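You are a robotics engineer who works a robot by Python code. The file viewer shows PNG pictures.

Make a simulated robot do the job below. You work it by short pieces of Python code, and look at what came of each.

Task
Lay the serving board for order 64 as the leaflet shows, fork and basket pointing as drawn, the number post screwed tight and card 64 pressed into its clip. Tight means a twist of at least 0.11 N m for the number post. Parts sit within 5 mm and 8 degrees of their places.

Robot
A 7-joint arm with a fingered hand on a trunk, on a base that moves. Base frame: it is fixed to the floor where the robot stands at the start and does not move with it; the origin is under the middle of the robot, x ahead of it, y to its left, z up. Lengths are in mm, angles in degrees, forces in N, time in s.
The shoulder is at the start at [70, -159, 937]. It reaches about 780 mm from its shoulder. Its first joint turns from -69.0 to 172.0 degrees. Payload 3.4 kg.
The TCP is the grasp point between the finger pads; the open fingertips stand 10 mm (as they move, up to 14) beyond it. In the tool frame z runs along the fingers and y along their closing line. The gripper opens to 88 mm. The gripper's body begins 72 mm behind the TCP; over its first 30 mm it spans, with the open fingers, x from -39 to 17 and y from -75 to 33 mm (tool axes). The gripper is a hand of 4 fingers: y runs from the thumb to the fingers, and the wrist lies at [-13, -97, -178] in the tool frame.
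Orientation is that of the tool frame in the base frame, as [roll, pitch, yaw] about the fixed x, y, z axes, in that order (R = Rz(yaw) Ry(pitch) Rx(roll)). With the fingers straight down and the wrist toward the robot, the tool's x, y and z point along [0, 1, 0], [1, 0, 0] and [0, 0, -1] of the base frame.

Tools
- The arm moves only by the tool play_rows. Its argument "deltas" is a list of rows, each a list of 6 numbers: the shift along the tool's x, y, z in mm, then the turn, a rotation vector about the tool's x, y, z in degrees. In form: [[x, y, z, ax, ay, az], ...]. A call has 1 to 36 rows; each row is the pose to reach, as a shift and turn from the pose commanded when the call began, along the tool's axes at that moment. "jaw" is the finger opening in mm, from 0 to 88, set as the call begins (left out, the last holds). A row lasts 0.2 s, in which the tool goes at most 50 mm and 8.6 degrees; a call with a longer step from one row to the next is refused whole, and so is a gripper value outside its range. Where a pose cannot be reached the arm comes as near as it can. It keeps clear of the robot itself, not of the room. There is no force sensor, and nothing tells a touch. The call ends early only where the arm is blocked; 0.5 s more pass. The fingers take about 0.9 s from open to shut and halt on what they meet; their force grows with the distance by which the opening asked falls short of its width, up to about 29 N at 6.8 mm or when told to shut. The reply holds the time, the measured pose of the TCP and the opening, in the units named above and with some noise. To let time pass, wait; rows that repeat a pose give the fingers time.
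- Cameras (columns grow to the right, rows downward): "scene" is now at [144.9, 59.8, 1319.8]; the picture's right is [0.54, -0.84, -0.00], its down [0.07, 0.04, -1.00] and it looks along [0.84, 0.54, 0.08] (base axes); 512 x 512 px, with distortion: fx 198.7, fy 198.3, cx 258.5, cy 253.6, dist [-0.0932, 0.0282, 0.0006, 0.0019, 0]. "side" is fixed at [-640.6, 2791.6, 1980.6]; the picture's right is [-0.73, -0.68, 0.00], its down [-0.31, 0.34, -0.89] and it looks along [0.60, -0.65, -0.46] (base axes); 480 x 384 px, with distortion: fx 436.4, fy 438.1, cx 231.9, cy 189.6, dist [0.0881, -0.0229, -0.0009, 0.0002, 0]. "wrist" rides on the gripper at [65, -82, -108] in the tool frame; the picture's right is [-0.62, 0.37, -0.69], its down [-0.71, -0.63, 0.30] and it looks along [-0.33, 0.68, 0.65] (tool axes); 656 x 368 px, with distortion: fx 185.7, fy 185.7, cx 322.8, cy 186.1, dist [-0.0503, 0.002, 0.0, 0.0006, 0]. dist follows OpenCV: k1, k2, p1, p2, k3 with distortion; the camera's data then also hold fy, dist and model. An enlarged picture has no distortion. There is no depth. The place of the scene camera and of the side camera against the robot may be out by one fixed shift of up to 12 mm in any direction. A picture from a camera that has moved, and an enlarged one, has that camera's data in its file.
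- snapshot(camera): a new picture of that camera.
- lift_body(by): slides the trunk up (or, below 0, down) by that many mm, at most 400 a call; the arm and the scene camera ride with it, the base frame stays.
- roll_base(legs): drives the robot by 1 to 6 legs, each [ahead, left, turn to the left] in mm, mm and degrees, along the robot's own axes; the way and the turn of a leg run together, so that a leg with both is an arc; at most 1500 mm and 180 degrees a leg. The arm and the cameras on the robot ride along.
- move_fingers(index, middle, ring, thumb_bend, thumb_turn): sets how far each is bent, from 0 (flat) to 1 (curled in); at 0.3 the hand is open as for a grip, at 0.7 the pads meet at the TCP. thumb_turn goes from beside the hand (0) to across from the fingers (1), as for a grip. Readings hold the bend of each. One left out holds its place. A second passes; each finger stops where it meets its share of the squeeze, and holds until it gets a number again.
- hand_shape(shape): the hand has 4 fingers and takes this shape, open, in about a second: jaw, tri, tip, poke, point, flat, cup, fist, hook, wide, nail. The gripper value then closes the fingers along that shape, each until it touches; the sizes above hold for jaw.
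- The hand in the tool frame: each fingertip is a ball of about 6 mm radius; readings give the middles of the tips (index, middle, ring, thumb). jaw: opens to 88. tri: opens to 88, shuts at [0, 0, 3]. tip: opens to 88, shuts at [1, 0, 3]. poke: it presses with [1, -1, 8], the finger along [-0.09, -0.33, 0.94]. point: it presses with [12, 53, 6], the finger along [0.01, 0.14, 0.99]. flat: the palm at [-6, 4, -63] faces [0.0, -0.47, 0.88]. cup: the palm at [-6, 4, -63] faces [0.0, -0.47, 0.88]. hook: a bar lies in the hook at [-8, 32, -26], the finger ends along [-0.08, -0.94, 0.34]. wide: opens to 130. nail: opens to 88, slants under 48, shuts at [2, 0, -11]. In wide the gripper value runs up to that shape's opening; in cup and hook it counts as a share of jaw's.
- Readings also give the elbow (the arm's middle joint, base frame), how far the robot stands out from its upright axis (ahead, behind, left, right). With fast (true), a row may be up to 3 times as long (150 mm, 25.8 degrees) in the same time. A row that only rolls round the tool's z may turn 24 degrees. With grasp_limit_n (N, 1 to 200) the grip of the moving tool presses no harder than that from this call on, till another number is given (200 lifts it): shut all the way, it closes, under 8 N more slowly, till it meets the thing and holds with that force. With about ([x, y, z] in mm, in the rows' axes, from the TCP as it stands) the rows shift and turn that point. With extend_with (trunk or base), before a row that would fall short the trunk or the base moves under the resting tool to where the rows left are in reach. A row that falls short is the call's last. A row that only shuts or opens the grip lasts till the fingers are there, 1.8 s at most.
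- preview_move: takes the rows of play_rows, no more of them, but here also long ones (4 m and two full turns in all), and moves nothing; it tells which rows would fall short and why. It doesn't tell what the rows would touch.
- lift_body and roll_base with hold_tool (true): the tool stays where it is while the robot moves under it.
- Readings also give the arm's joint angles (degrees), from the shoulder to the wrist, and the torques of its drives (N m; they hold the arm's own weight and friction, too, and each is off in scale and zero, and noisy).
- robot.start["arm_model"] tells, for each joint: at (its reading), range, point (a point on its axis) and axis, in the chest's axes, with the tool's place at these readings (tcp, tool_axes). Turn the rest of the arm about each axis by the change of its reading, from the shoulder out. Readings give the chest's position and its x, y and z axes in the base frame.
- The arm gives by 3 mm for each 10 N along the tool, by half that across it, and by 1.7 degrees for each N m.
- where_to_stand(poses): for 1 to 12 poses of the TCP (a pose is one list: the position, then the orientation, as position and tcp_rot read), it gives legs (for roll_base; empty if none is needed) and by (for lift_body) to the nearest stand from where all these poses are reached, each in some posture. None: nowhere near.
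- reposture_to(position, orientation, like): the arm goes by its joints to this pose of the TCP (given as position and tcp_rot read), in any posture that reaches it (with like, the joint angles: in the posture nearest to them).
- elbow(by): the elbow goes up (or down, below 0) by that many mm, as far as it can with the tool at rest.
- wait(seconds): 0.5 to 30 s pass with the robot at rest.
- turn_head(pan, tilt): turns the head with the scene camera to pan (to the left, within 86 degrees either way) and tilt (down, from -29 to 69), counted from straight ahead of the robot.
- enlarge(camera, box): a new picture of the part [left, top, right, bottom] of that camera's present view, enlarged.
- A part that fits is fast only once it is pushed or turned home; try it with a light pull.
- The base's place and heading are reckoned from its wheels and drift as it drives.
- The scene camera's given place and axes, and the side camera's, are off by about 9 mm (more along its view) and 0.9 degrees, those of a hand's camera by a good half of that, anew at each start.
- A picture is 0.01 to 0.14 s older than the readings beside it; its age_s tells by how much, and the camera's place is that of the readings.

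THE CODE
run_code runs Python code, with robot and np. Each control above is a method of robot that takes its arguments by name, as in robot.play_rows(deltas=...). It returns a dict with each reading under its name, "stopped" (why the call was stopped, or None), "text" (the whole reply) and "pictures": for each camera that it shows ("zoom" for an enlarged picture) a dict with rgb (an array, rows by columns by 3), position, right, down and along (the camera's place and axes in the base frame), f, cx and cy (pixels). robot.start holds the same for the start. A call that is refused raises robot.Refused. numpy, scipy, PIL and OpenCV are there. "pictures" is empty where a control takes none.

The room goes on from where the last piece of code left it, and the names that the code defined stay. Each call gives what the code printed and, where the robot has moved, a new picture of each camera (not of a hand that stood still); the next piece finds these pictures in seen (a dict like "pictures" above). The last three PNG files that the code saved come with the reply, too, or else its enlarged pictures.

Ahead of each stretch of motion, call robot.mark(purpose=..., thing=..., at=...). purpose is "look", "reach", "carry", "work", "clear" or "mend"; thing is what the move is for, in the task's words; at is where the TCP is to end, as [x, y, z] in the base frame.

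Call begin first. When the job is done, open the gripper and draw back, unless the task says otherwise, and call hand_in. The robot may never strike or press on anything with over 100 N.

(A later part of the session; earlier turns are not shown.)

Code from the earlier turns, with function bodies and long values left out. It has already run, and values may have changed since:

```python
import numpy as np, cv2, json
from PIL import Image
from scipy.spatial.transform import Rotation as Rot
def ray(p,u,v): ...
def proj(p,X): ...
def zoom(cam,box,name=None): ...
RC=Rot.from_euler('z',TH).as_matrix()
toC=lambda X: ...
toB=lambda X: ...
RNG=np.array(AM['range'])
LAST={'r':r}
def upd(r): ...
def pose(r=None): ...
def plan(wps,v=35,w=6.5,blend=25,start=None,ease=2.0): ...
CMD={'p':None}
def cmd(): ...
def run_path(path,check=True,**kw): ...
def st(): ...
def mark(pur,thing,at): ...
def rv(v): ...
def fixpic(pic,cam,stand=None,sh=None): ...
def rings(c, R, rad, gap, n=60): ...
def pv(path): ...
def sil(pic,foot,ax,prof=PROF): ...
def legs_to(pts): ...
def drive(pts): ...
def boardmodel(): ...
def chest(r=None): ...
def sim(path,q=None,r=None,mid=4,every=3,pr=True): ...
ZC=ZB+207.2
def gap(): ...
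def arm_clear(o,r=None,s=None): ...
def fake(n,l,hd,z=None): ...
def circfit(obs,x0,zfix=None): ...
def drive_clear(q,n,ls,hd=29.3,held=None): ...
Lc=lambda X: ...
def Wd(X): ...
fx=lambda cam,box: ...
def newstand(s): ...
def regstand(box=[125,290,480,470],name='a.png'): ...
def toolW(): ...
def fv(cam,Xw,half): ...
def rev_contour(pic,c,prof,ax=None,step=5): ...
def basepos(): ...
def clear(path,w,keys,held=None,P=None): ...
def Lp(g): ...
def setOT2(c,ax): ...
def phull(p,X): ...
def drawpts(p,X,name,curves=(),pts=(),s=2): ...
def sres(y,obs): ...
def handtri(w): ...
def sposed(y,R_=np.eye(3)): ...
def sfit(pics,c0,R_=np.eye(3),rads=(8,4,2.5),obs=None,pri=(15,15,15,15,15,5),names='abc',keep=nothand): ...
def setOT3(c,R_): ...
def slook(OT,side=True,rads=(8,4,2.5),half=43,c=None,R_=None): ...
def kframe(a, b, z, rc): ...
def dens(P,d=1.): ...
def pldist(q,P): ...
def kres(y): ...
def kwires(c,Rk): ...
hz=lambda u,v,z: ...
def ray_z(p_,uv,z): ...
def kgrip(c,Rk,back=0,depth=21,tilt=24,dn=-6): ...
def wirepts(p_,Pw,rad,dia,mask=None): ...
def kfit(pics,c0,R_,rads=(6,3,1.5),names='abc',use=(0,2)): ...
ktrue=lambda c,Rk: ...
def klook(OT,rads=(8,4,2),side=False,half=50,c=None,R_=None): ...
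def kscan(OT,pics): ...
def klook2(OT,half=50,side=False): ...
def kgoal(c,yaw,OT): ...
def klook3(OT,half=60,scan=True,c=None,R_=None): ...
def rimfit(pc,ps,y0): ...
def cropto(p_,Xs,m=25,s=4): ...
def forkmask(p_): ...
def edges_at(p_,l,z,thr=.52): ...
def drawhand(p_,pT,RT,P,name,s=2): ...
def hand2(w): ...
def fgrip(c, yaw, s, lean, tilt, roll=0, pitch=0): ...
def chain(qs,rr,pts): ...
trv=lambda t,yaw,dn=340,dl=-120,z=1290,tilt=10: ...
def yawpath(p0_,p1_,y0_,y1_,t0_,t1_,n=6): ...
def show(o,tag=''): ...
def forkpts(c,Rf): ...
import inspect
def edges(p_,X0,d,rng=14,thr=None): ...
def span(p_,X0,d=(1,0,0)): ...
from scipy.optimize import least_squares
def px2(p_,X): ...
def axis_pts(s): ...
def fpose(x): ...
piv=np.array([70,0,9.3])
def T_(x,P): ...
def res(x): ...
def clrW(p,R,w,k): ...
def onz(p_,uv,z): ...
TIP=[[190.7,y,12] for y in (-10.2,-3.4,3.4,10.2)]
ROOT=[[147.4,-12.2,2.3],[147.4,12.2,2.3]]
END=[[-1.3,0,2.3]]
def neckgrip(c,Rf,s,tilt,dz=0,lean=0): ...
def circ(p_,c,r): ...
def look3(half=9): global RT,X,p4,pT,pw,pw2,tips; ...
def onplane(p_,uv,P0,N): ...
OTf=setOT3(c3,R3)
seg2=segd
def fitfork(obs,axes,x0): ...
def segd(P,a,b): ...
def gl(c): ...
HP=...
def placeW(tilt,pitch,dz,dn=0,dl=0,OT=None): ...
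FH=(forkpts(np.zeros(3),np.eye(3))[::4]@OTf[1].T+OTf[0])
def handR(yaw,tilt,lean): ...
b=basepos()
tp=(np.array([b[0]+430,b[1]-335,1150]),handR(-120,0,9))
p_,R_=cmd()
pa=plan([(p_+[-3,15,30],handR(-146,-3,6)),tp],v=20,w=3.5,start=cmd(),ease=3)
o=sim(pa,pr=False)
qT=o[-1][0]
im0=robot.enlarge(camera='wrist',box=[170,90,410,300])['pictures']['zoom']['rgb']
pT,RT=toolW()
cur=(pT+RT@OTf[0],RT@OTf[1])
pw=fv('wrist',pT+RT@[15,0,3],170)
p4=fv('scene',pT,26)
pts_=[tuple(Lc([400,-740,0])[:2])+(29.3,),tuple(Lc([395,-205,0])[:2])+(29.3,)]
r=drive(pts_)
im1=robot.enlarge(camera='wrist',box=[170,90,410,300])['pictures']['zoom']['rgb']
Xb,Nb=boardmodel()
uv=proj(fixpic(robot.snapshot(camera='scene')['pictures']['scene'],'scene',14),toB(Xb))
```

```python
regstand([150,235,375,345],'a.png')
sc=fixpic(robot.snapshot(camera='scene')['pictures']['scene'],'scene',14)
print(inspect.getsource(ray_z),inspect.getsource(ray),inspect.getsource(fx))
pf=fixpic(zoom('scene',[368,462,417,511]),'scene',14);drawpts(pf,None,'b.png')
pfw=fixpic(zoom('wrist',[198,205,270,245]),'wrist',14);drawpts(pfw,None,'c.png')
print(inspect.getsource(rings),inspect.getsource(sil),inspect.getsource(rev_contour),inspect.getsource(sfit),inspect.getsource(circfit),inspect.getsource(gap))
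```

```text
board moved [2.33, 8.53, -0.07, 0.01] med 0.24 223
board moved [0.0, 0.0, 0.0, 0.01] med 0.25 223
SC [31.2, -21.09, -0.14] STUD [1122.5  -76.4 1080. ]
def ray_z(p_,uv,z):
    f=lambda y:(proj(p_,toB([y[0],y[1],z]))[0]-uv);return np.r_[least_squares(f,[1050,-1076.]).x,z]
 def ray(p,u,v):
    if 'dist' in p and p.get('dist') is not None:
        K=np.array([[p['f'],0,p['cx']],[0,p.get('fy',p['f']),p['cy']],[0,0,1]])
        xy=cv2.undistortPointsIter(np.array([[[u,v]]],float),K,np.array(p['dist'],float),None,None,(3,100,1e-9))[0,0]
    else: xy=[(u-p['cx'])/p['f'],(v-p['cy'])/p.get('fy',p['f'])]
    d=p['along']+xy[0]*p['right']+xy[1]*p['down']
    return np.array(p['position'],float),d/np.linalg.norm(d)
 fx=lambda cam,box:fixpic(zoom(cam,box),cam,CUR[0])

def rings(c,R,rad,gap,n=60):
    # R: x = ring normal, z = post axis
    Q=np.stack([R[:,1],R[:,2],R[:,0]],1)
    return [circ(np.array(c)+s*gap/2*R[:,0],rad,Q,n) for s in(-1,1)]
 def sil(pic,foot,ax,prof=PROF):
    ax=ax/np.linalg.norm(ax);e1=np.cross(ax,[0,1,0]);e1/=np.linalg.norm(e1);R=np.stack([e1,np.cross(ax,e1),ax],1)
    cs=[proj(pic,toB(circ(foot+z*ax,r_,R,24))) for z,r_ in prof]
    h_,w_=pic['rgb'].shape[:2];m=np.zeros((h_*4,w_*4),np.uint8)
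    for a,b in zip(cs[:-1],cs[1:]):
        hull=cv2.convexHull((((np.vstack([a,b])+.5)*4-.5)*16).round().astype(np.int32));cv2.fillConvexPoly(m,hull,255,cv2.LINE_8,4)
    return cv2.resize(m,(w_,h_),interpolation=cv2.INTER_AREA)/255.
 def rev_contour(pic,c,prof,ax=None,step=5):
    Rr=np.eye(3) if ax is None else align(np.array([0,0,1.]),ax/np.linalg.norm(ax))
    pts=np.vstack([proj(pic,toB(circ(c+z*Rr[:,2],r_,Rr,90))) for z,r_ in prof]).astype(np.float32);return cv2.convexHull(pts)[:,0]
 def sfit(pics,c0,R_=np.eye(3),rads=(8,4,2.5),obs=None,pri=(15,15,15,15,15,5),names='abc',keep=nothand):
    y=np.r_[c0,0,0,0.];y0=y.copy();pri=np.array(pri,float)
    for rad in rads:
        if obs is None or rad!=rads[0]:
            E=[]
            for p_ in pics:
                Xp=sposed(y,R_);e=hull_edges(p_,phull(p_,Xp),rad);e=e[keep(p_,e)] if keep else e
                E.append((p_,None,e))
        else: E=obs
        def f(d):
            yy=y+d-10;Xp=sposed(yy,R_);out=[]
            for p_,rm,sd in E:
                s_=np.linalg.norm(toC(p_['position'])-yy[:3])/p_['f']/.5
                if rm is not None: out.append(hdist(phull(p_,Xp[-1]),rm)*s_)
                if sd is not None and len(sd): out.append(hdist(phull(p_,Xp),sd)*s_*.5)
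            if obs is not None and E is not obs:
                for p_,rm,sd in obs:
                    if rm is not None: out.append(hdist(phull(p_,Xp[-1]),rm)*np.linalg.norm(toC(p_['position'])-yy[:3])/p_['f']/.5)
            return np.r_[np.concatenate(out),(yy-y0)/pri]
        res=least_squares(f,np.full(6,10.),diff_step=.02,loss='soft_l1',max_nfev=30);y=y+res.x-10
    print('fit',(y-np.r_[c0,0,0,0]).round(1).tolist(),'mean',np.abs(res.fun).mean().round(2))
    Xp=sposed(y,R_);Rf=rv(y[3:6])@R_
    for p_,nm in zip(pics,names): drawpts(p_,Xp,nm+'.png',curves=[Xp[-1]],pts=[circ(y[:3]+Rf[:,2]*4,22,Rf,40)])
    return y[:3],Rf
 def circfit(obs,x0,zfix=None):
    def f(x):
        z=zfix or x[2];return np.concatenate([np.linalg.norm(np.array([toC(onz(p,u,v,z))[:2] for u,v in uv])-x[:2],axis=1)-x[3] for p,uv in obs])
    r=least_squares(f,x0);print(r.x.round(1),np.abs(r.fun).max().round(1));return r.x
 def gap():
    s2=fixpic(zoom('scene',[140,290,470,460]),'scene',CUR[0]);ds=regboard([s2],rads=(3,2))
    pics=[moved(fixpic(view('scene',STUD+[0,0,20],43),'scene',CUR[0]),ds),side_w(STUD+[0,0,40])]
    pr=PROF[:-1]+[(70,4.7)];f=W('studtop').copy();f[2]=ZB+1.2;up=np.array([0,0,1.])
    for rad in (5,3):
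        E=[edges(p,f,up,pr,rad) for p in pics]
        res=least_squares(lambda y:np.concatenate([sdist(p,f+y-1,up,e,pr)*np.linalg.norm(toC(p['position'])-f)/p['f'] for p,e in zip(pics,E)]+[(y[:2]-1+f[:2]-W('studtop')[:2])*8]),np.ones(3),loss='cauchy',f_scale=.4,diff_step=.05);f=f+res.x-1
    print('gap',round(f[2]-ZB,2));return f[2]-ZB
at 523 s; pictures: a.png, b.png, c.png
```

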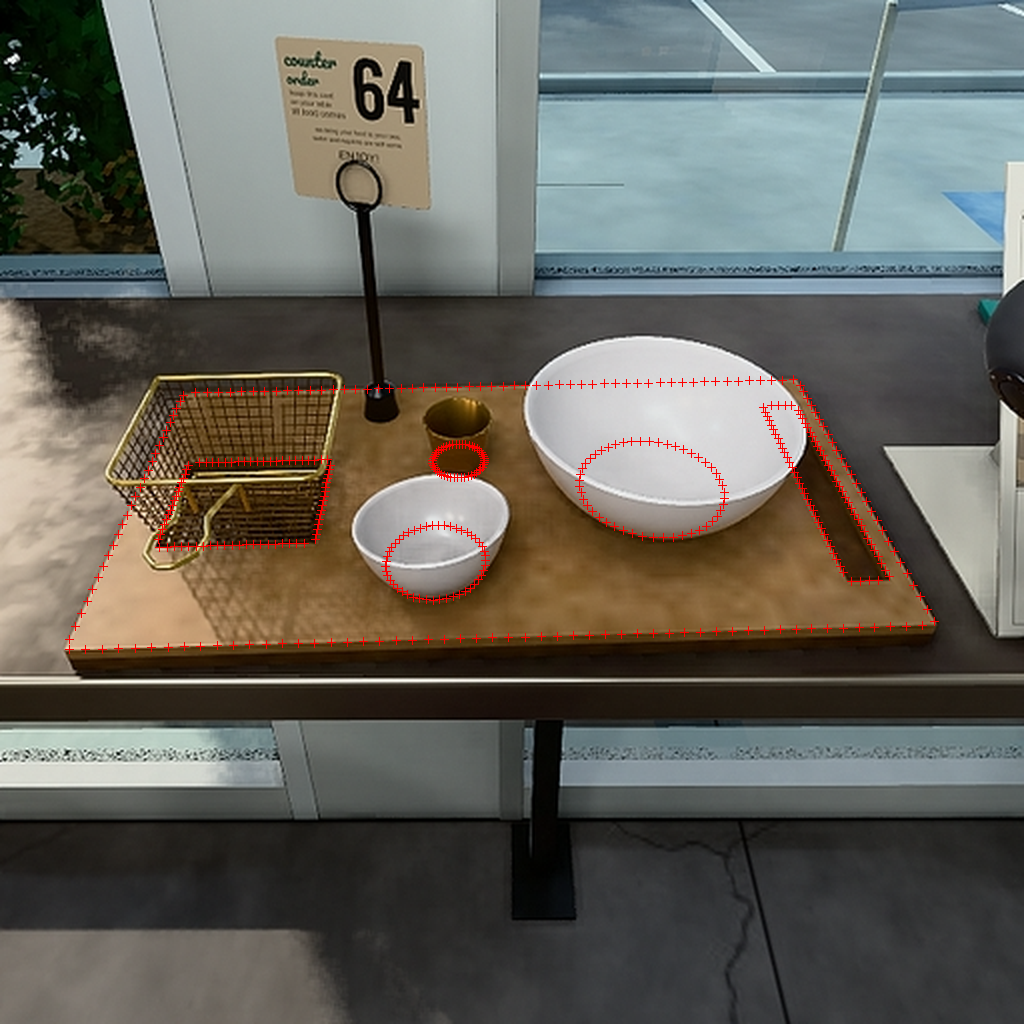

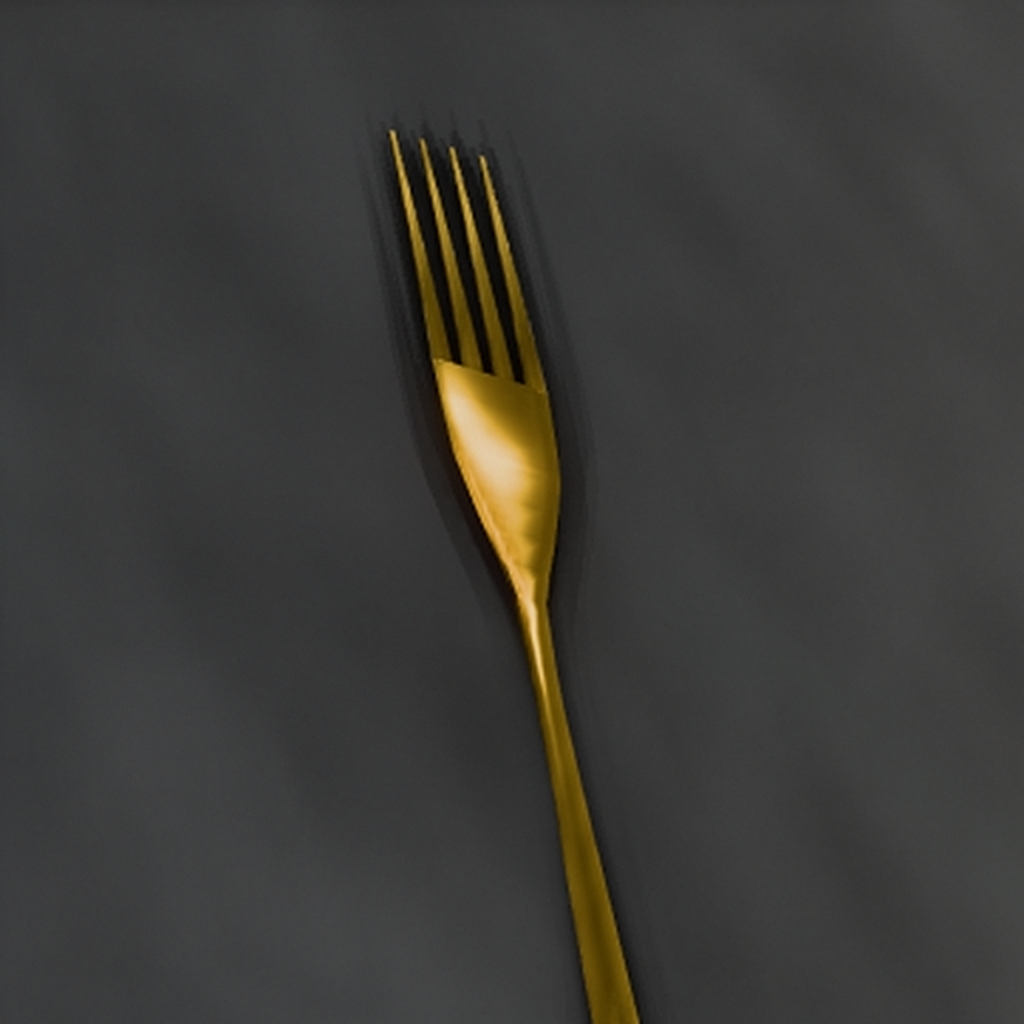

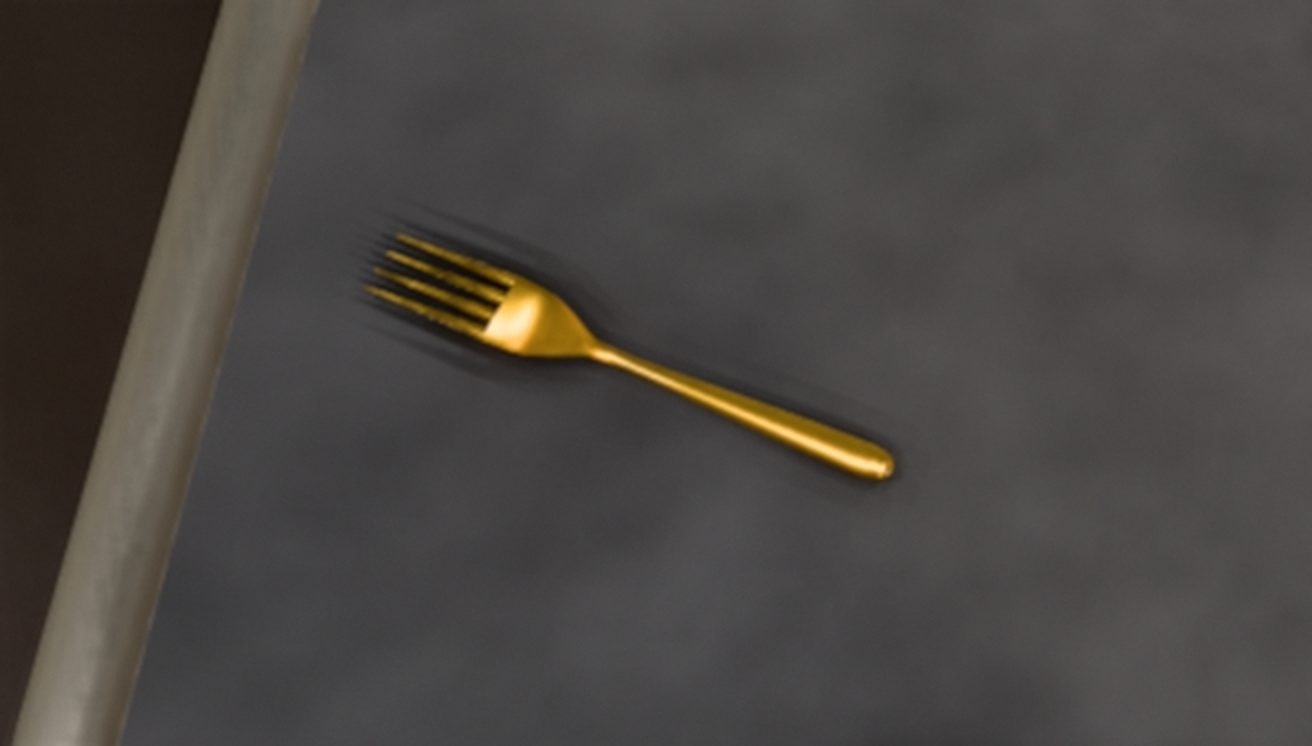

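```python
def circ_v(p_,c,r):
    v=toC(p_['position'])-c;v/=np.linalg.norm(v);a=np.cross(v,[0,0,1]);a/=np.linalg.norm(a);b=np.cross(v,a);t=np.linspace(0,2*np.pi,60)
    return c+r*(np.cos(t)[:,None]*a+np.sin(t)[:,None]*b)
def circ(c,r,R=np.eye(3),n=60):
    t=np.linspace(0,2*np.pi,n);return np.array(c)+r*(np.cos(t)[:,None]*R[:,0]+np.sin(t)[:,None]*R[:,1])
tS=[(484,157),(453,148),(422,140),(392,131)];rS=[(548,392),(435,359)]   # right ... left
tW=[(398,236),(386,253),(375,270),(365,289)];rW=[(520,277),(480,338)]
print([onz(pf,q,3).round() for q in tS+rS],[onz(pfw,q,3).round() for q in tW+rW+[(893,466)]])
for nm,sg,roll in (('up',1,0),('down',-1,180)):
    T1=TIP[::sg];R1=ROOT[::sg]
    xF,cur=fitfork([(pf,T1,tS),(pf,R1,rS),(pfw,T1,tW),(pfw,R1,rW),(pfw,END,[(893,466)])],[(pf,(0,125),[(533,605),(552,720),(580,860),(612,1015)]),(pfw,(0,125),[(598,351),(700,392),(800,432)])],[700,-1000,5,0,0,roll])
    print(nm,T_(xF,axis_pts([0,50,90,145,188])))
drawpts(pf,None,'b.png',curves=[forkpts(*cur)]);drawpts(pfw,None,'c.png',curves=[forkpts(*cur)])
```

```text
[array([ 765., -907.,    3.]), array([ 767., -900.,    3.]), array([ 768., -892.,    3.]), array([ 770., -886.,    3.]), array([ 726., -899.,    3.]), array([ 732., -874.,    3.])] [array([ 764., -901.,    3.]), array([ 767., -895.,    3.]), array([ 769., -888.,    3.]), array([ 771., -881.,    3.]), array([ 723., -893.,    3.]), array([ 731., -869.,    3.]), array([ 584., -842.,    3.])]
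[ 651.4 -860.8    4.6  -14.9   -3.3  -16. ] [ -4. -11.  -4. -10.  -4. -11.  -4. -10.  -8.  21. -10.  20.   5.  -9.
   6.  -9.   6.  -8.   5.  -9.   3.  -5.   6.  -2.  -3.  -1.  -6.  -1.
  -2.  -4.   8.   7.   5.]
up [[ 583.7 -844.8   -6.1]
 [ 632.  -856.1    2.1]
 [ 670.7 -865.5    7.3]
 [ 723.6 -882.4    1.2]
 [ 765.2 -890.7   13. ]]
[ 653.  -857.5   14.3  -17.6    3.8  165.9] [-5.  2. -5.  1. -5. -0. -6. -0. -5.  2. -8. -2.  2. -9.  3. -9.  3. -8.
  2. -9.  4. -7.  6. -4.  9.  3. -6. -3. -2. -1.  8.  6.  4.]
down [[ 587.4 -834.9   25.7]
 [ 634.2 -851.2   17. ]
 [ 671.8 -863.9   11.4]
 [ 725.5 -878.4   17. ]
 [ 765.1 -893.4    4.8]]
at 523 s; pictures: b.png, c.png
```

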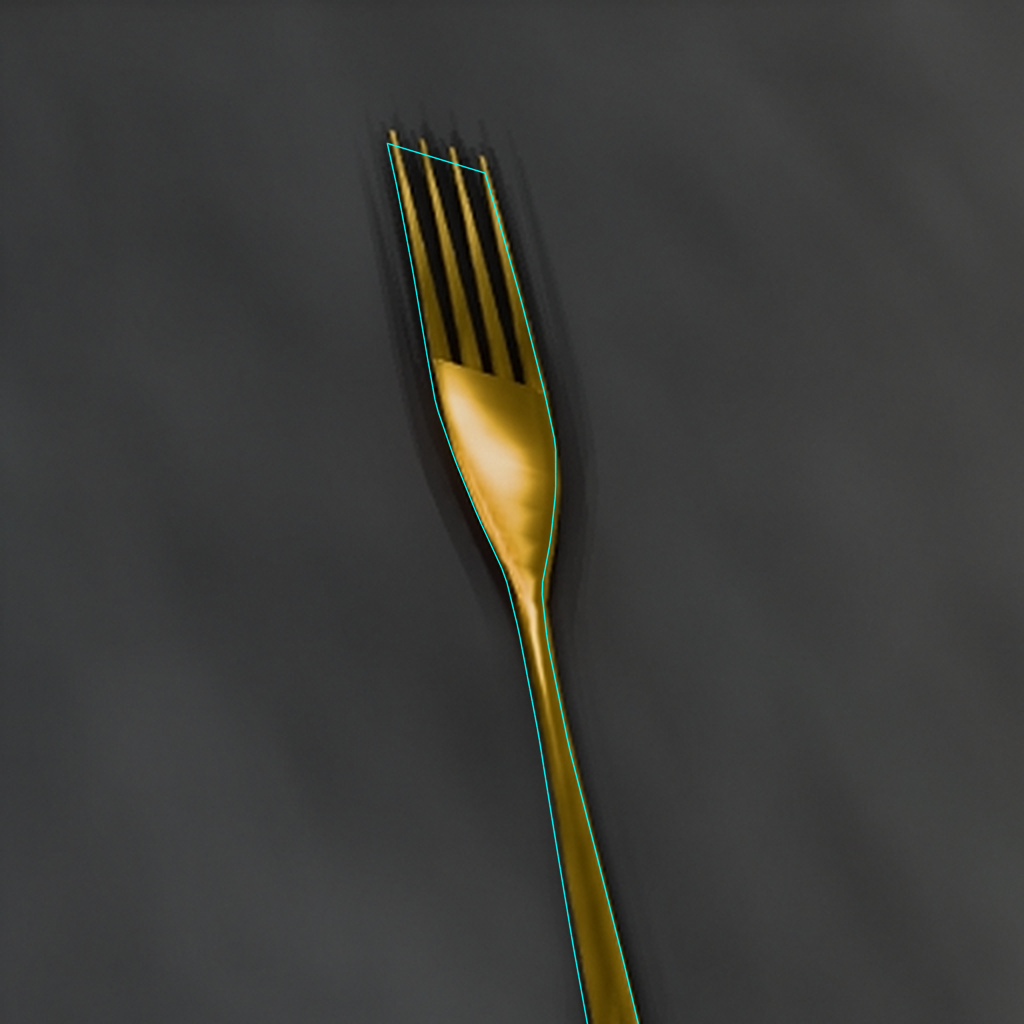

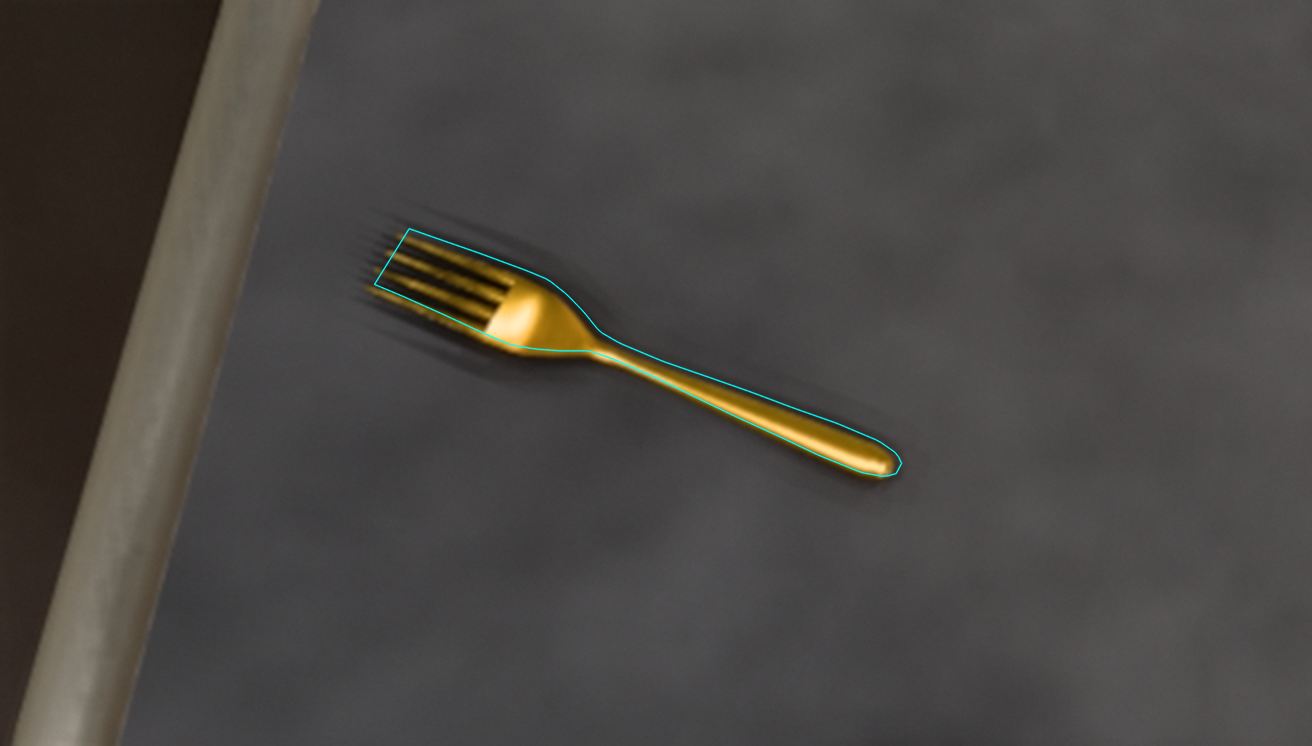

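```python
yF=-17.0;cD=np.array([585.5,-839,0.])
RD=rv([0,0,yF])@rv([180,0,0]);cD0=cD+[0,0,13.0]
Hd=cD0+RD@[138,0,1.7];print('head',Hd,'base',Wd(np.r_[basepos(),0]),LAST['r']['chest position'],LAST['r']['joint angles'])
gF=(Hd+[0,0,6],handR(yF-90,-21,0))
gL=Lp(gF)
def tcp_pose(g): return [float(x) for x in toB(g[0])]+[float(x) for x in Rot.from_matrix(RC@g[1]).as_euler('xyz',degrees=True)]
print(tcp_pose(pose()),LAST['r']['position'],LAST['r']['tcp_rot'])
pl=Lp((np.array([1092,-455,1084.]),handR(-90,30,0)))
print(robot.where_to_stand(poses=[tcp_pose(gL)])['text'])
print(robot.where_to_stand(poses=[tcp_pose(pl)])['text'])
b=basepos()
for zc in (380,450,520):
  for up in (0,):
    rr=fake(b[0],b[1],29.2,z=zc);dz=1211-zc
    s0=(cmd()[0]-[0,0,dz],cmd()[1])
    hi=Lp((np.array([735,-780,1100-dz]),handR(-112,-10,3)))
    pb=plan([hi,(gL[0]+[0,0,80],gL[1]),gL],v=35,w=6,start=s0);o=sim(pb,r=rr,pr=False);show(o,str(zc));print(o[-1][2].round(),o[-1][3].round())
```

```text
head [ 717.5 -879.3   11.3] base [ 394.  -208.1    0. ] [417.4, 27.3, 1211.4] [161.5, 10.4, -5.3, 104.6, -48.1, -72.5, 137.5]
[953.9999999999999, -54.59999999999996, 1150.2, -179.9, -8.699999999999994, -1.0999999999999952] [954.0, -54.6, 1150.2] [-179.9, -8.7, -1.1]
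legs: [[75.0, -75.0, 0.0]]
by: -800.0
legs: [[225.0, 0.0, 0.0]]
by: 0.0
380 n 18 end [ 91.  33. -32.  65. -68. -27. 140.] err 0 margin [  8.  33. 104.  37.  92.  44.  32.]
[ 677. -499.  361.] [ 735. -694.  149.]
450 n 20 end [ 73.  37. -20.  46. -61. -31. 135.] err 0 margin [  8.  33. 105.  37.  93.  44.  32.]
[ 653. -507.  360.] [ 735. -694.  149.]
520 n 21 end [ 48.  38.  -2.  18. -56. -37. 127.] err [0, 0, 0, 0, 0, 0, 0, 0, 0, 0, 0, 0, 0, 0, 0, 0, 0, 0, 0, 10, 14] margin [  8.  33. 106.   4.  93.  44.  30.]
[ 596. -507.  353.] [ 722. -686.  158.]
at 523 s; pictures: scene, wrist, side
```

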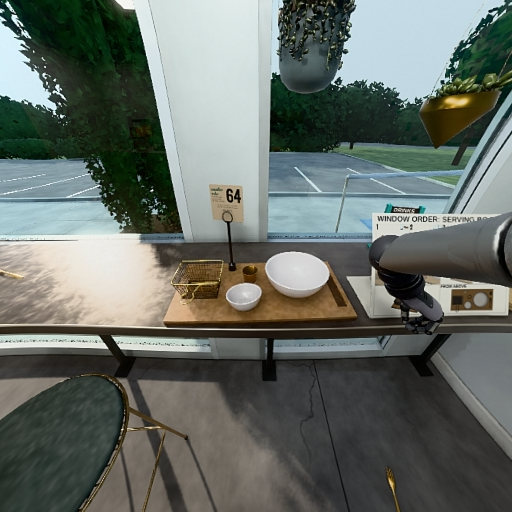

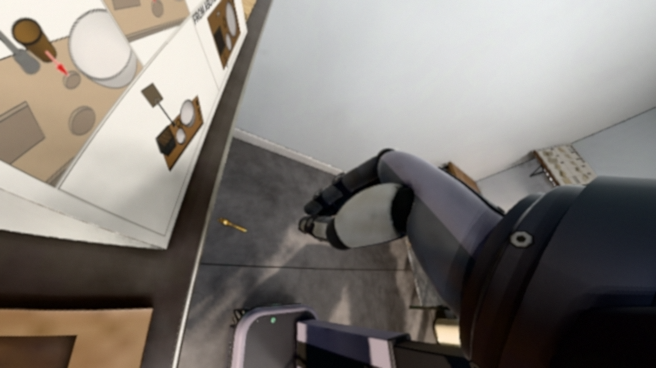

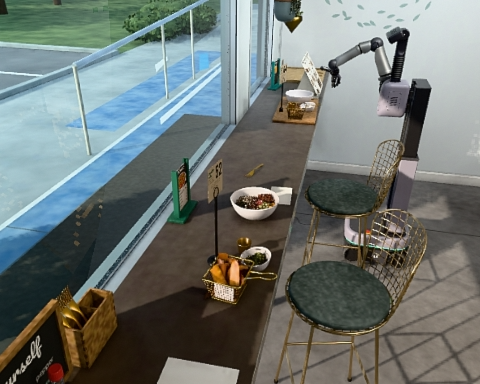

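```python
def rayclear(cam,Xt,a,b_):
    P=cam+np.linspace(0,.97,200)[:,None]*(Xt-cam);return segd(P,a,b_)
gU=(gF[0]+[0,0,80],gF[1])
for n_,l_ in ((394,-208),(470,-160),(470,-260),(470,-360),(470,-460),(520,-200),(520,-300),(520,-400)):
    bl=Lc([n_,l_,0]);q0=np.array(LAST['r']['joint angles'])
    s0=(cmd()[0]+np.r_[bl[:2]-b,0],cmd()[1])
    for zc in (380,480):
        rr=fake(bl[0],bl[1],29.2,z=zc);dz=1211-zc
        hi=Lp((np.array([735,min(-780,l_-520),1050-dz]),handR(-112,-12,3)))
        pb=plan([hi,Lp(gU),gL],v=35,w=6,start=(s0[0]-[0,0,dz],s0[1]));o=sim(pb,r=rr,pr=False)
        q,e,el,wr=o[-1];cam=np.array([bl[0]+155,bl[1]-2,zc+298]);c,Rh=chest(rr);sh=toC(c+Rh@np.array([69.8,-158.2,0]))
        Q=np.array([a[0] for a in o]);m=np.minimum(Q-RNG[:,0],RNG[:,1]-Q).min(0)
        print((n_,l_,zc),q.round(),'err',round(max(a[1] for a in o)),'m',m.min().round(),'vis',round(rayclear(cam,gL[0],el,wr)),round(rayclear(cam,gL[0],sh,el)),'el',Wd(el).round())
    rr=fake(bl[0],bl[1],29.2,z=1211)
    pb=plan([Lp((np.array([n_+440,-460,1130]),handR(-95,25,3))),pl],v=35,w=6,start=s0);o=sim(pb,r=rr,pr=False);show(o[-3:],'   place')
```

```text
(394, -208, 380) [ 92.  35. -30.  65. -71. -28. 141.] err 0 m 8.0 vis 60 24 el [ 691. -537.  364.]
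(394, -208, 480) [ 61.  39.  -9.  31. -59. -36. 129.] err 0 m 8.0 vis 30 30 el [ 642. -546.  352.]
   place n 3 end [105.  11.  18.  17. -28. -82.  86.] err [11, 28, 34] margin [ 64.  34. 129.  15. 136.  28.  86.]
(470, -160, 380) [ 84.  38. -41.  65. -67. -13. 145.] err 0 m 7.0 vis 52 52 el [ 751. -504.  338.]
(470, -160, 480) [ 55.  45. -15.  31. -54. -25. 130.] err 0 m 7.0 vis 38 38 el [ 687. -520.  346.]
   place n 3 end [118.  19.  10.  39. -25. -79.  82.] err 0 margin [ 40.  42. 137.  37. 136.  36.  85.]
(470, -260, 380) [ 117.   55.  -21.   92. -123.  -52.  165.] err 0 m 2.0 vis 46 46 el [ 691. -654.  426.]
(470, -260, 480) [  80.   59.   12.   71. -124.  -52.  165.] err 0 m 2.0 vis 38 43 el [ 687. -654.  426.]
   place n 3 end [122.  15.  21.  50. -33. -77.  98.] err 0 margin [ 38.  38. 126.  48. 129.  38.  69.]
(470, -360, 380) [ 76. -12. -56. 110. -31.   4. 148.] err 0 m 6.0 vis 66 91 el [ 811. -483.  299.]
(470, -360, 480) [ 62.  -8. -53.  90. -19.  -5. 146.] err 0 m 2.0 vis 73 80 el [ 783. -502.  333.]
   place n 3 end [121.   5.  26.  49. -32. -78. 108.] err 0 margin [ 40.  28. 121.  47. 131.  37.  59.]
(470, -460, 380) [ 91. -21. -39. 118. -52. -11. 170.] err 15 m 2.0 vis 88 60 el [ 812. -536.  361.]
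(470, -460, 480) [ 69. -21. -43. 100. -37. -12. 168.] err 13 m 2.0 vis 89 61 el [ 787. -536.  366.]
   place n 3 end [114.  -8.  30.  34. -31. -85. 114.] err 0 margin [ 45.  15. 117.  32. 133.  30.  51.]
(520, -200, 380) [ 71.  21. -58.  84. -31.   8. 134.] err 0 m 5.0 vis 43 97 el [ 829. -480.  284.]
(520, -200, 480) [ 54.  24. -49.  62. -22.  -3. 135.] err 0 m 5.0 vis 49 84 el [ 783. -493.  321.]
   place n 3 end [135.  21.   9.  70. -31. -67.  94.] err 0 margin [ 27.  44. 138.  63. 131.  48.  74.]
(520, -300, 380) [ 144.   71.  -34.  106. -140.  -69.  164.] err 0 m 4.0 vis 27 76 el [ 658. -729.  427.]
(520, -300, 480) [ 157.  106.  -30.   87. -162.  -78.  146.] err 0 m 2.0 vis 3 103 el [ 581. -724.  389.]
   place n 3 end [134.  16.  21.  74. -35. -68. 109.] err 0 margin [ 29.  39. 126.  59. 128.  47.  59.]
(520, -400, 380) [ 148.   81.  -29.  122. -144.  -92.  167.] err 0 m 2.0 vis 19 91 el [ 632. -837.  394.]
(520, -400, 480) [ 145.  100.  -22.  107. -153.  -86.  155.] err 35 m 2.0 vis 19 99 el [ 582. -832.  418.]
   place n 3 end [131.   5.  27.  70. -32. -70. 118.] err 0 margin [ 31.  28. 120.  62. 132.  45.  49.]
at 523 s; pictures: none, as the robot has not moved
```

```python
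pc=fx('scene',[290,280,410,400]);drawpts(pc,None,'a.png',curves=[np.array([[n_,l,1047.] for l in (-250,-700)]) for n_ in (860,880,900)])
for hi_ in ([700,-830,1070],[690,-850,1050],[680,-800,1040]):
    hi=Lp((np.array(hi_,float),handR(-110,-16,1)))
    pa=plan([(Lc([800,-690,1130]),handR(-116,-6,6)),hi],v=35,w=5,start=cmd());o=sim(pa,pr=False);show(o,str(hi_));print(pv(pa)[:120])
    print('max n',[round((Wd(p+HP[:,:3]@R.T)[:,0]+HP[:,3]).max()) for p,R in pa],'min z',[round(((p+HP[:,:3]@R.T)[:,2]-HP[:,3]).min()) for p,R in pa],Wd(o[-1][2]).round())
    clear(pa,2,['leaf'],P=HP)
print(ZC if 'ZC' in globals() else None)
```

```text
[700, -830, 1070] n 12 end [145.  22. -47.  98. -70. -35. 121.] err 0 margin [  9.  33. 100.  40.  94.  43.  36.]
every row is in reach
Traceback (most recent call last):
  File "code280", line 5, in <module>
    print('max n',[round((Wd(p+HP[:,:3]@R.T)[:,0]+HP[:,3]).max()) for p,R in pa],'min z',[round(((p+HP[:,:3]@R.T)[:,2]-HP[:,3]).min()) for p,R in pa],Wd(o[-1][2]).round())
                          ~~^^^^^^^^^^^^^^^^
  File "code118", line 3, in Wd
    R,t=stand_T(CUR[0],SC[CUR[0]]);return toC(R@toB(X)+t)
                                              ~^~~~~~~
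ValueError: matmul: Input operand 1 has a mismatch in its core dimension 0, with gufunc signature (n?,k),(k,m?)->(n?,m?) (size 28 is different from 3)
at 523 s; pictures: scene, wrist, side, a.png
```

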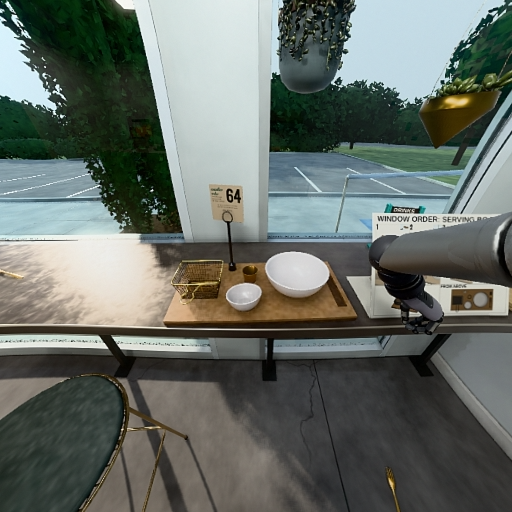

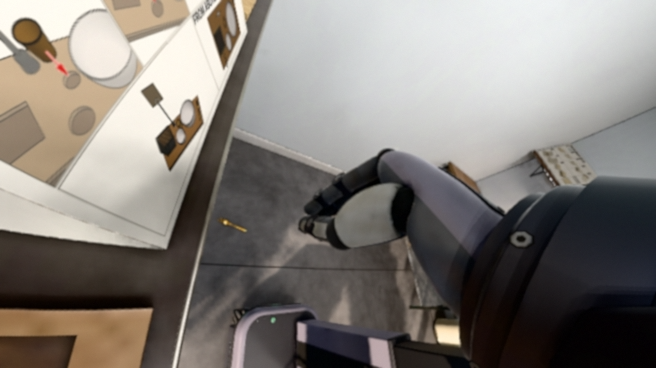

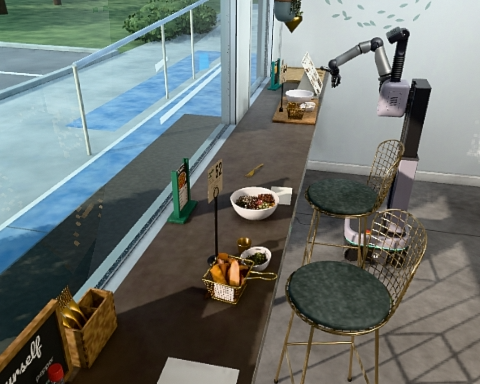

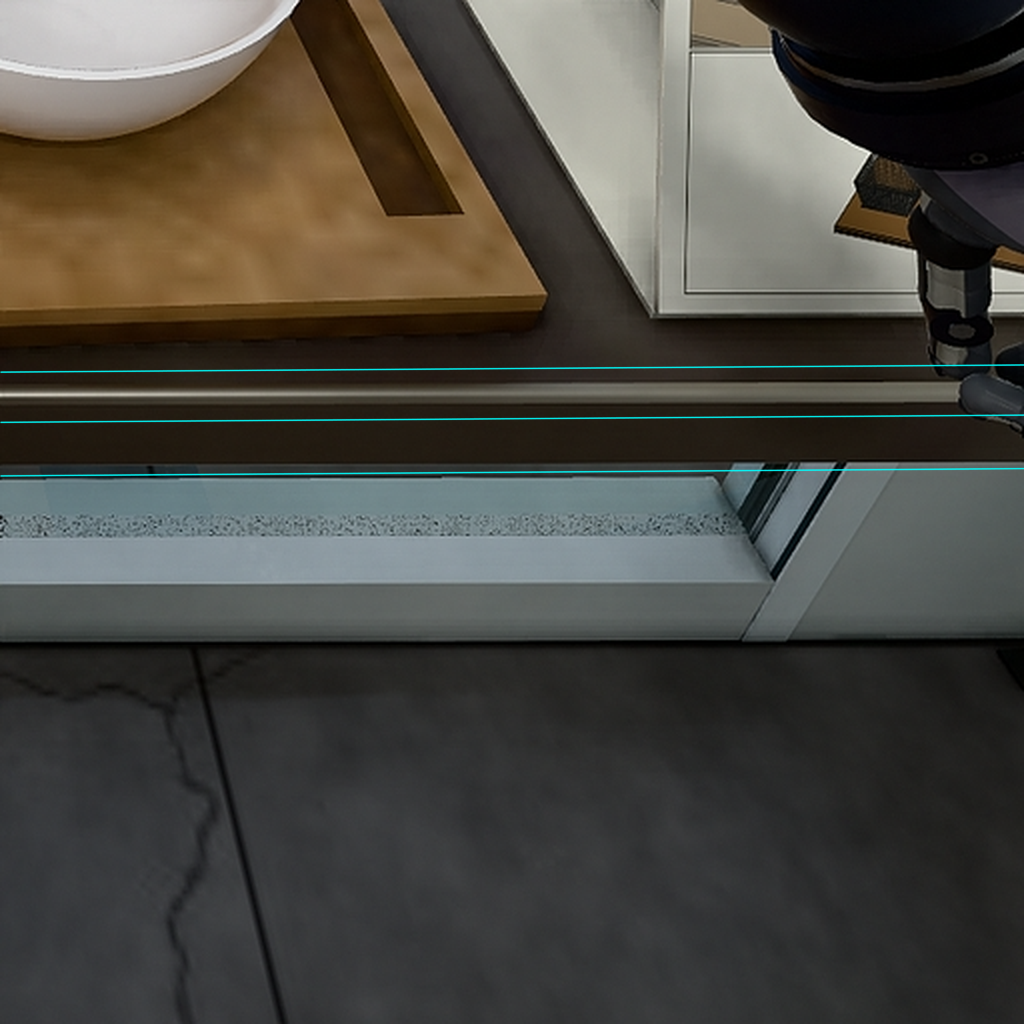

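```python
hi=Lp((np.array([700,-830,1070.]),handR(-110,-16,1)))
pa=plan([(Lc([800,-690,1130]),handR(-116,-6,6)),hi],v=35,w=5,start=cmd())
print('max n',[round(((Wd(p)+HP[:,:3]@R.T)[:,0]+HP[:,3]).max()) for p,R in pa],'min z',[round(((p+HP[:,:3]@R.T)[:,2]-HP[:,3]).min()) for p,R in pa])
clear(pa,2,['leaf'],P=HP)
mark('mend','fork',gL[0])
run_path(pa,jaw=40,grasp_limit_n=200);st();print(LAST['r']['shape'],LAST['r']['fingertips'],LAST['r']['trunk travel left (down, up)'])
p_,R_=pose();mx=((Wd(p_)+hand2(40)[:,:3]@R_.T)[:,0]+hand2(40)[:,3]).max();print(mx,Wd(toC(LAST['r']['elbow'])))
assert mx<850
r=upd(robot.lift_body(by=-400));CMD['p']=None;st();print(r['stopped'])
r=upd(robot.lift_body(by=-400));CMD['p']=None;st();print(r['stopped'],r['trunk travel left (down, up)'],r['chest position'])
```

```text
max n [927, 924, 921, 917, 913, 903, 887, 870, 853, 837, 824, 820] min z [1139, 1136, 1131, 1127, 1123, 1115, 1105, 1094, 1083, 1072, 1063, 1061]
leaf [103, 100, 99, 99, 98, 101, 108, 114, 121, 128, 133, 135]
t 525.4 TCP [ 686.4 -793.5 1069.5] ypr [-110.1  -15.9    1.1] w 38.9 q [154.2, 30.7, -41.7, 98.3, -83.8, -46.1, 125.1] elbow [ 570.2 -495.1 1411.4] base [ 376.9 -174.5] 29.2 trunk 6.0
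tri [[7.0, 25.7, 3.1], [-7.1, 24.7, 3.7], [-20.7, -6.5, -47.2], [-0.1, -26.3, 2.2]] [-834.0, 6.0]
821.308337705381 [ 586.4 -529.1 1411.4]
t 530.8 TCP [ 685.2 -794.   670.4] ypr [-110.1  -16.     1.1] w 38.9 q [154.7, 31.1, -41.4, 98.1, -84.2, -46.8, 125.0] elbow [ 565.5 -493.2 1012.7] base [ 376.9 -174.5] 29.2 trunk 406.0
None
t 536.2 TCP [ 686.1 -793.1  270.6] ypr [-110.1  -16.     1.1] w 38.9 q [154.2, 31.1, -41.5, 98.1, -84.2, -46.4, 125.3] elbow [ 568.4 -495.5  612.3] base [ 376.9 -174.5] 29.2 trunk 806.0
None [-34.0, 806.0] [416.3, 29.0, 413.7]
at 536 s; pictures: scene, wrist, side
```

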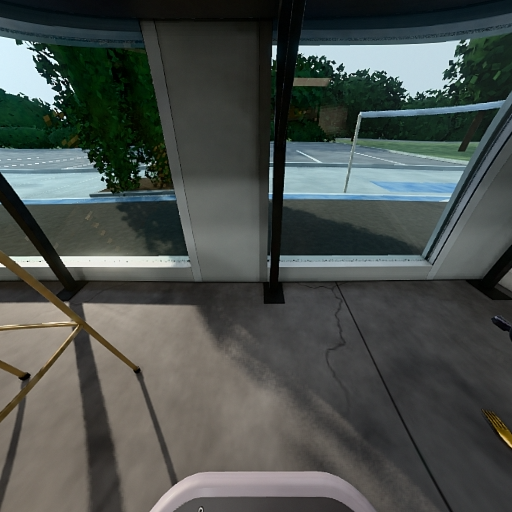

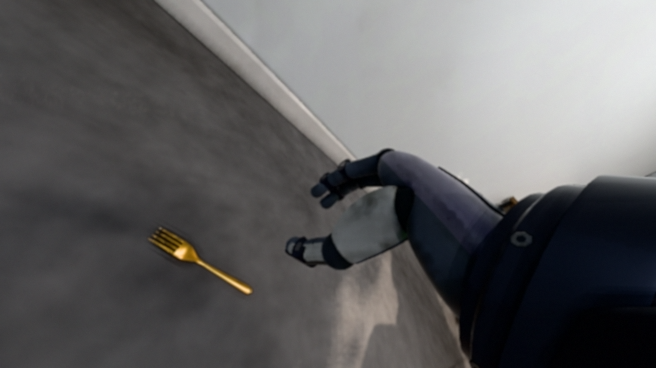

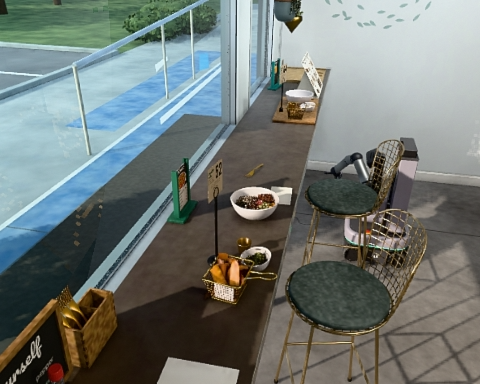

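```python
mark('look','fork',cmd()[0])
r=upd(robot.turn_head(pan=-66,tilt=45));st()
ps=fv('scene',[676,-867,8],34);pw=fv('wrist',[676,-867,8],70)
cur=(cD0,RD)
drawpts(ps,None,'a.png',curves=[forkpts(*cur)]);drawpts(pw,None,'b.png',curves=[forkpts(*cur)])
```

```text
t 538.0 TCP [ 686.1 -793.4  270.1] ypr [-110.1  -16.     1.1] w 38.9 q [154.1, 31.2, -41.5, 98.0, -84.3, -46.3, 125.4] elbow [ 569.4 -491.5  612.1] base [ 376.9 -174.5] 29.2 trunk 806.0
at 538 s; pictures: scene, wrist, side, a.png, b.png
```

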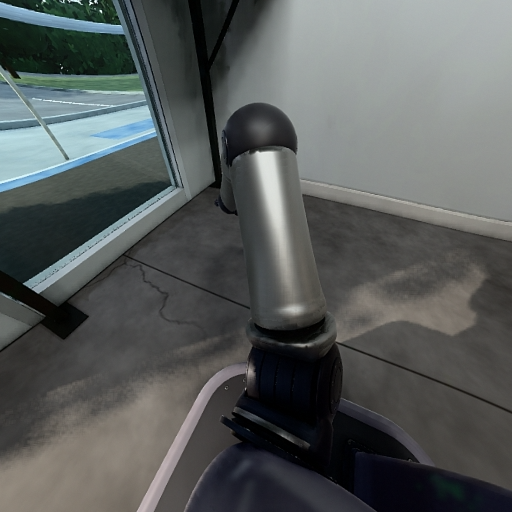

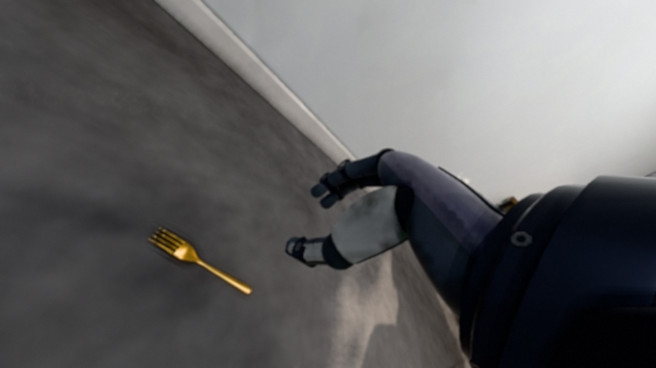

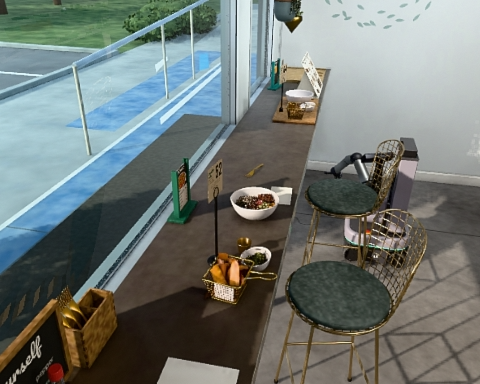

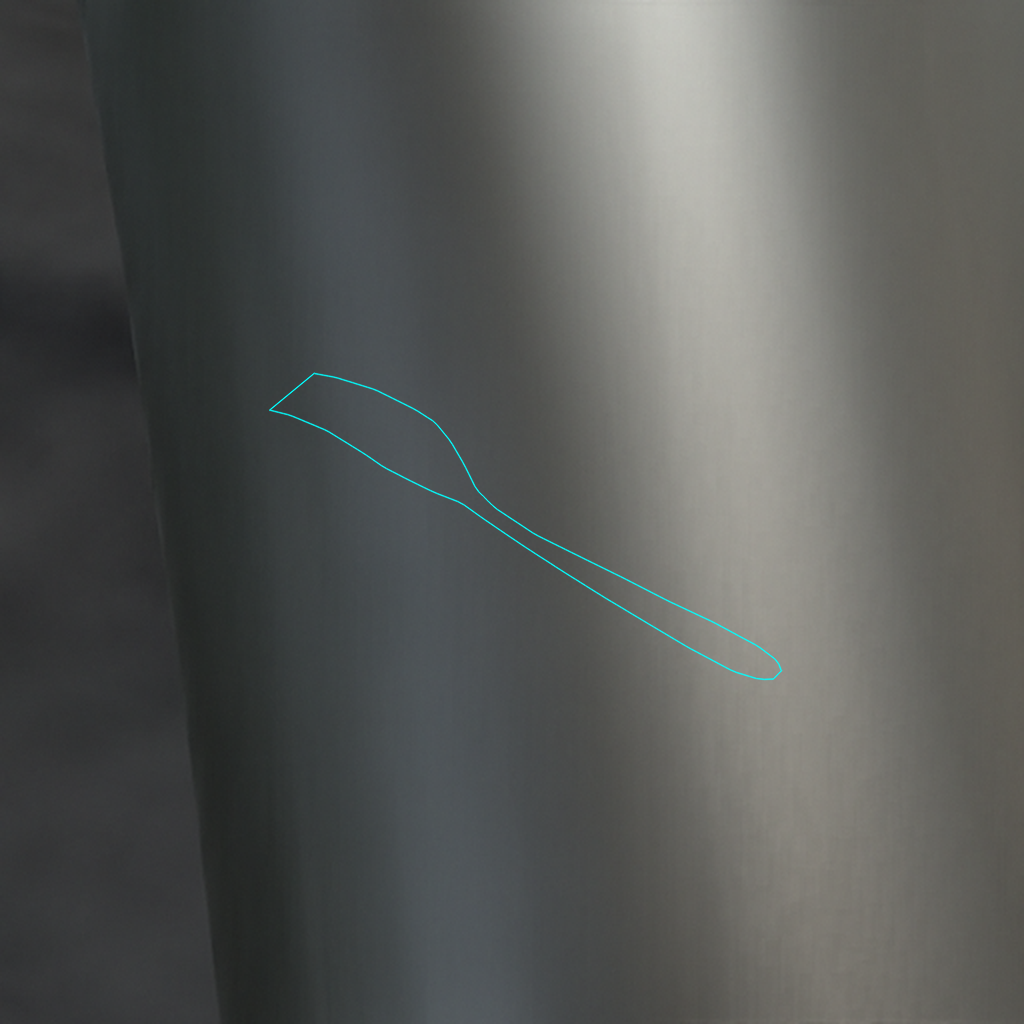

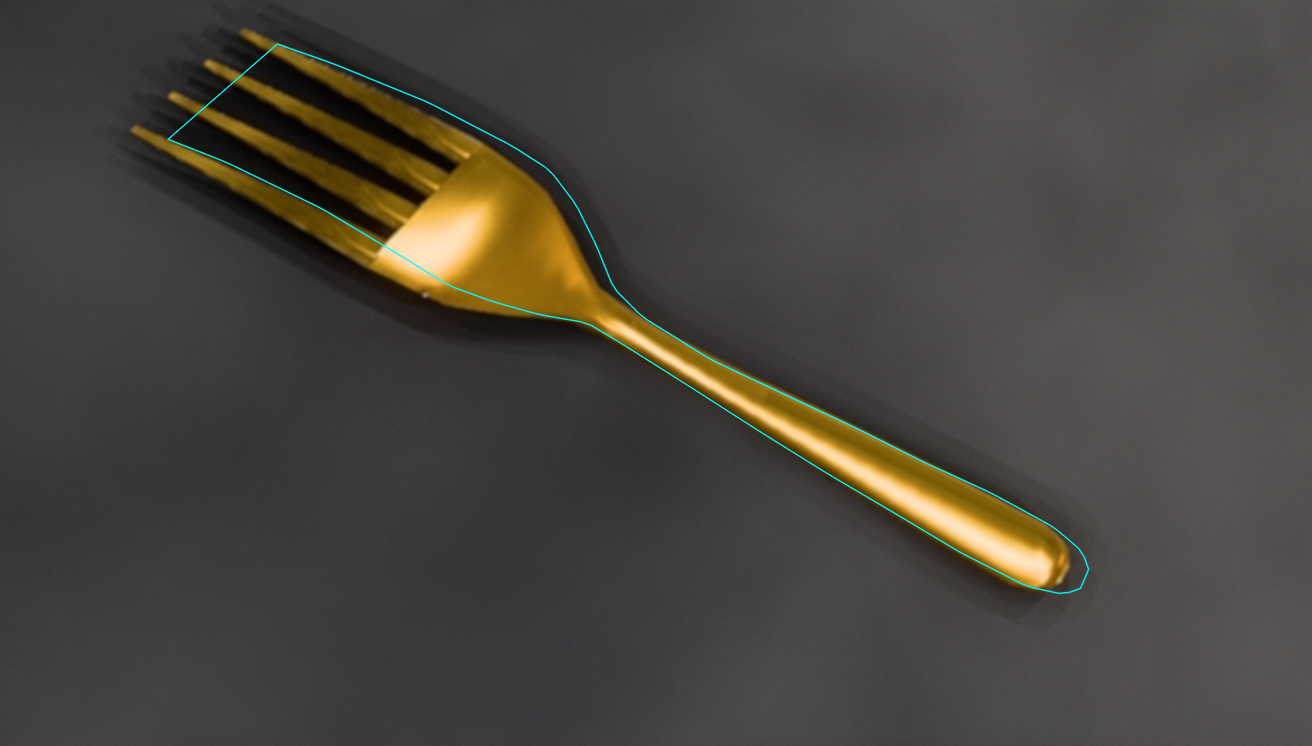

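```python
obsD=[(pw,TIP[::-1],[(241,32),(205,63),(170,95),(132,129)]),(pw,ROOT[::-1],[(481,143),(371,265)]),(pw,END,[(1063,575)])]
axD=[(pw,(0,125),[(596,305),(700,368),(850,455),(1000,538)])]
xF,cur=fitfork(obsD,axD,[655,-860,4,-17,0,180])
def fitflat(obs,axes,x0,zc=13.0,pitch=0,roll=180,free=()):
    def full(y):
        x=np.array([y[0],y[1],zc-9.3*1 if roll==180 else zc,y[2],pitch,roll],float)
        for i,k in enumerate(free): x[k]+=y[3+i]
        return x
    def res(y):
        x=full(y);r=[]
        for p_,P,uv in obs: r+=list((px2(p_,T_(x,P))-np.array(uv,float)).ravel())
        for p_,sr,qs in axes:
            A=px2(p_,T_(x,axis_pts(np.linspace(*sr,60))));r+=[seg2(A,np.array(q,float)) for q in qs]
        return np.array(r)
    s_=least_squares(res,list(x0)+[0]*len(free));x=full(s_.x);print(x,np.round(s_.fun))
    c_,R_=fpose(x);return x,(c_-R_@piv,R_)
xF,cur=fitflat(obsD,axD,[655,-860,-17],free=(2,))
xF,cur=fitflat(obsD,axD,[655,-860,-17])
cD0,RD=cur;yF=xF[3];Hd=cD0+RD@[138,0,1.7];print(Hd,yF)
gF=(Hd+[0,0,6],handR(yF-90,-21,0));gL=Lp(gF)
pa=plan([(gL[0]+[0,0,60],gL[1])],v=30,w=4,start=cmd());print(pv(pa+[gL])[:200]);o=sim(pa+[gL],pr=False);show(o);print(Wd(o[-1][2]))
mark('reach','fork',gL[0])
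run_path(pa);st()
pw=fv('wrist',cD0+RD@[110,0,5],130);drawpts(pw,None,'b.png',curves=[forkpts(*cur)])
```

```text
[ 654.5 -863.    -3.   -16.4    0.3  166.5] [ 1. -1.  1. -1. -0. -1.  0. -1.  1.  3. -1. -0.  2. -3. -4. -3.  0.  1.]
[ 654.7 -862.2   -2.8  -16.8    0.   180. ] [ -4.   4.  -2.   2.  -2.  -0.   0.  -3.   3.  -0.  10. -12.   2.  -4.
  -6.  -8.  -3.   1.]
[ 655.6 -859.6    3.7  -16.8    0.   180. ] [ -5.   2.  -4.  -0.  -4.  -2.  -3.  -5.   6.  -1.  12. -10.  14.   2.
  -5.  -8.  -3.   0.]
[ 720.7 -879.3   11.3] -16.821144175898958
every row is in reach
 n 10 end [ 87.  44. -11.  56. -86. -38. 142.] err 0 margin [ 19.  54. 106.  47.  74.  70.  30.]
[ 661.4 -565.9  375.6]
t 540.7 TCP [ 704.5 -846.    77.4] ypr [-106.7  -21.1    0. ] w 38.9 q [106.5, 46.0, -18.8, 69.2, -94.7, -41.3, 142.4] elbow [ 639.9 -541.4  440. ] base [ 376.9 -174.5] 29.2 trunk 806.0
at 541 s; pictures: scene, wrist, side, b.png
```

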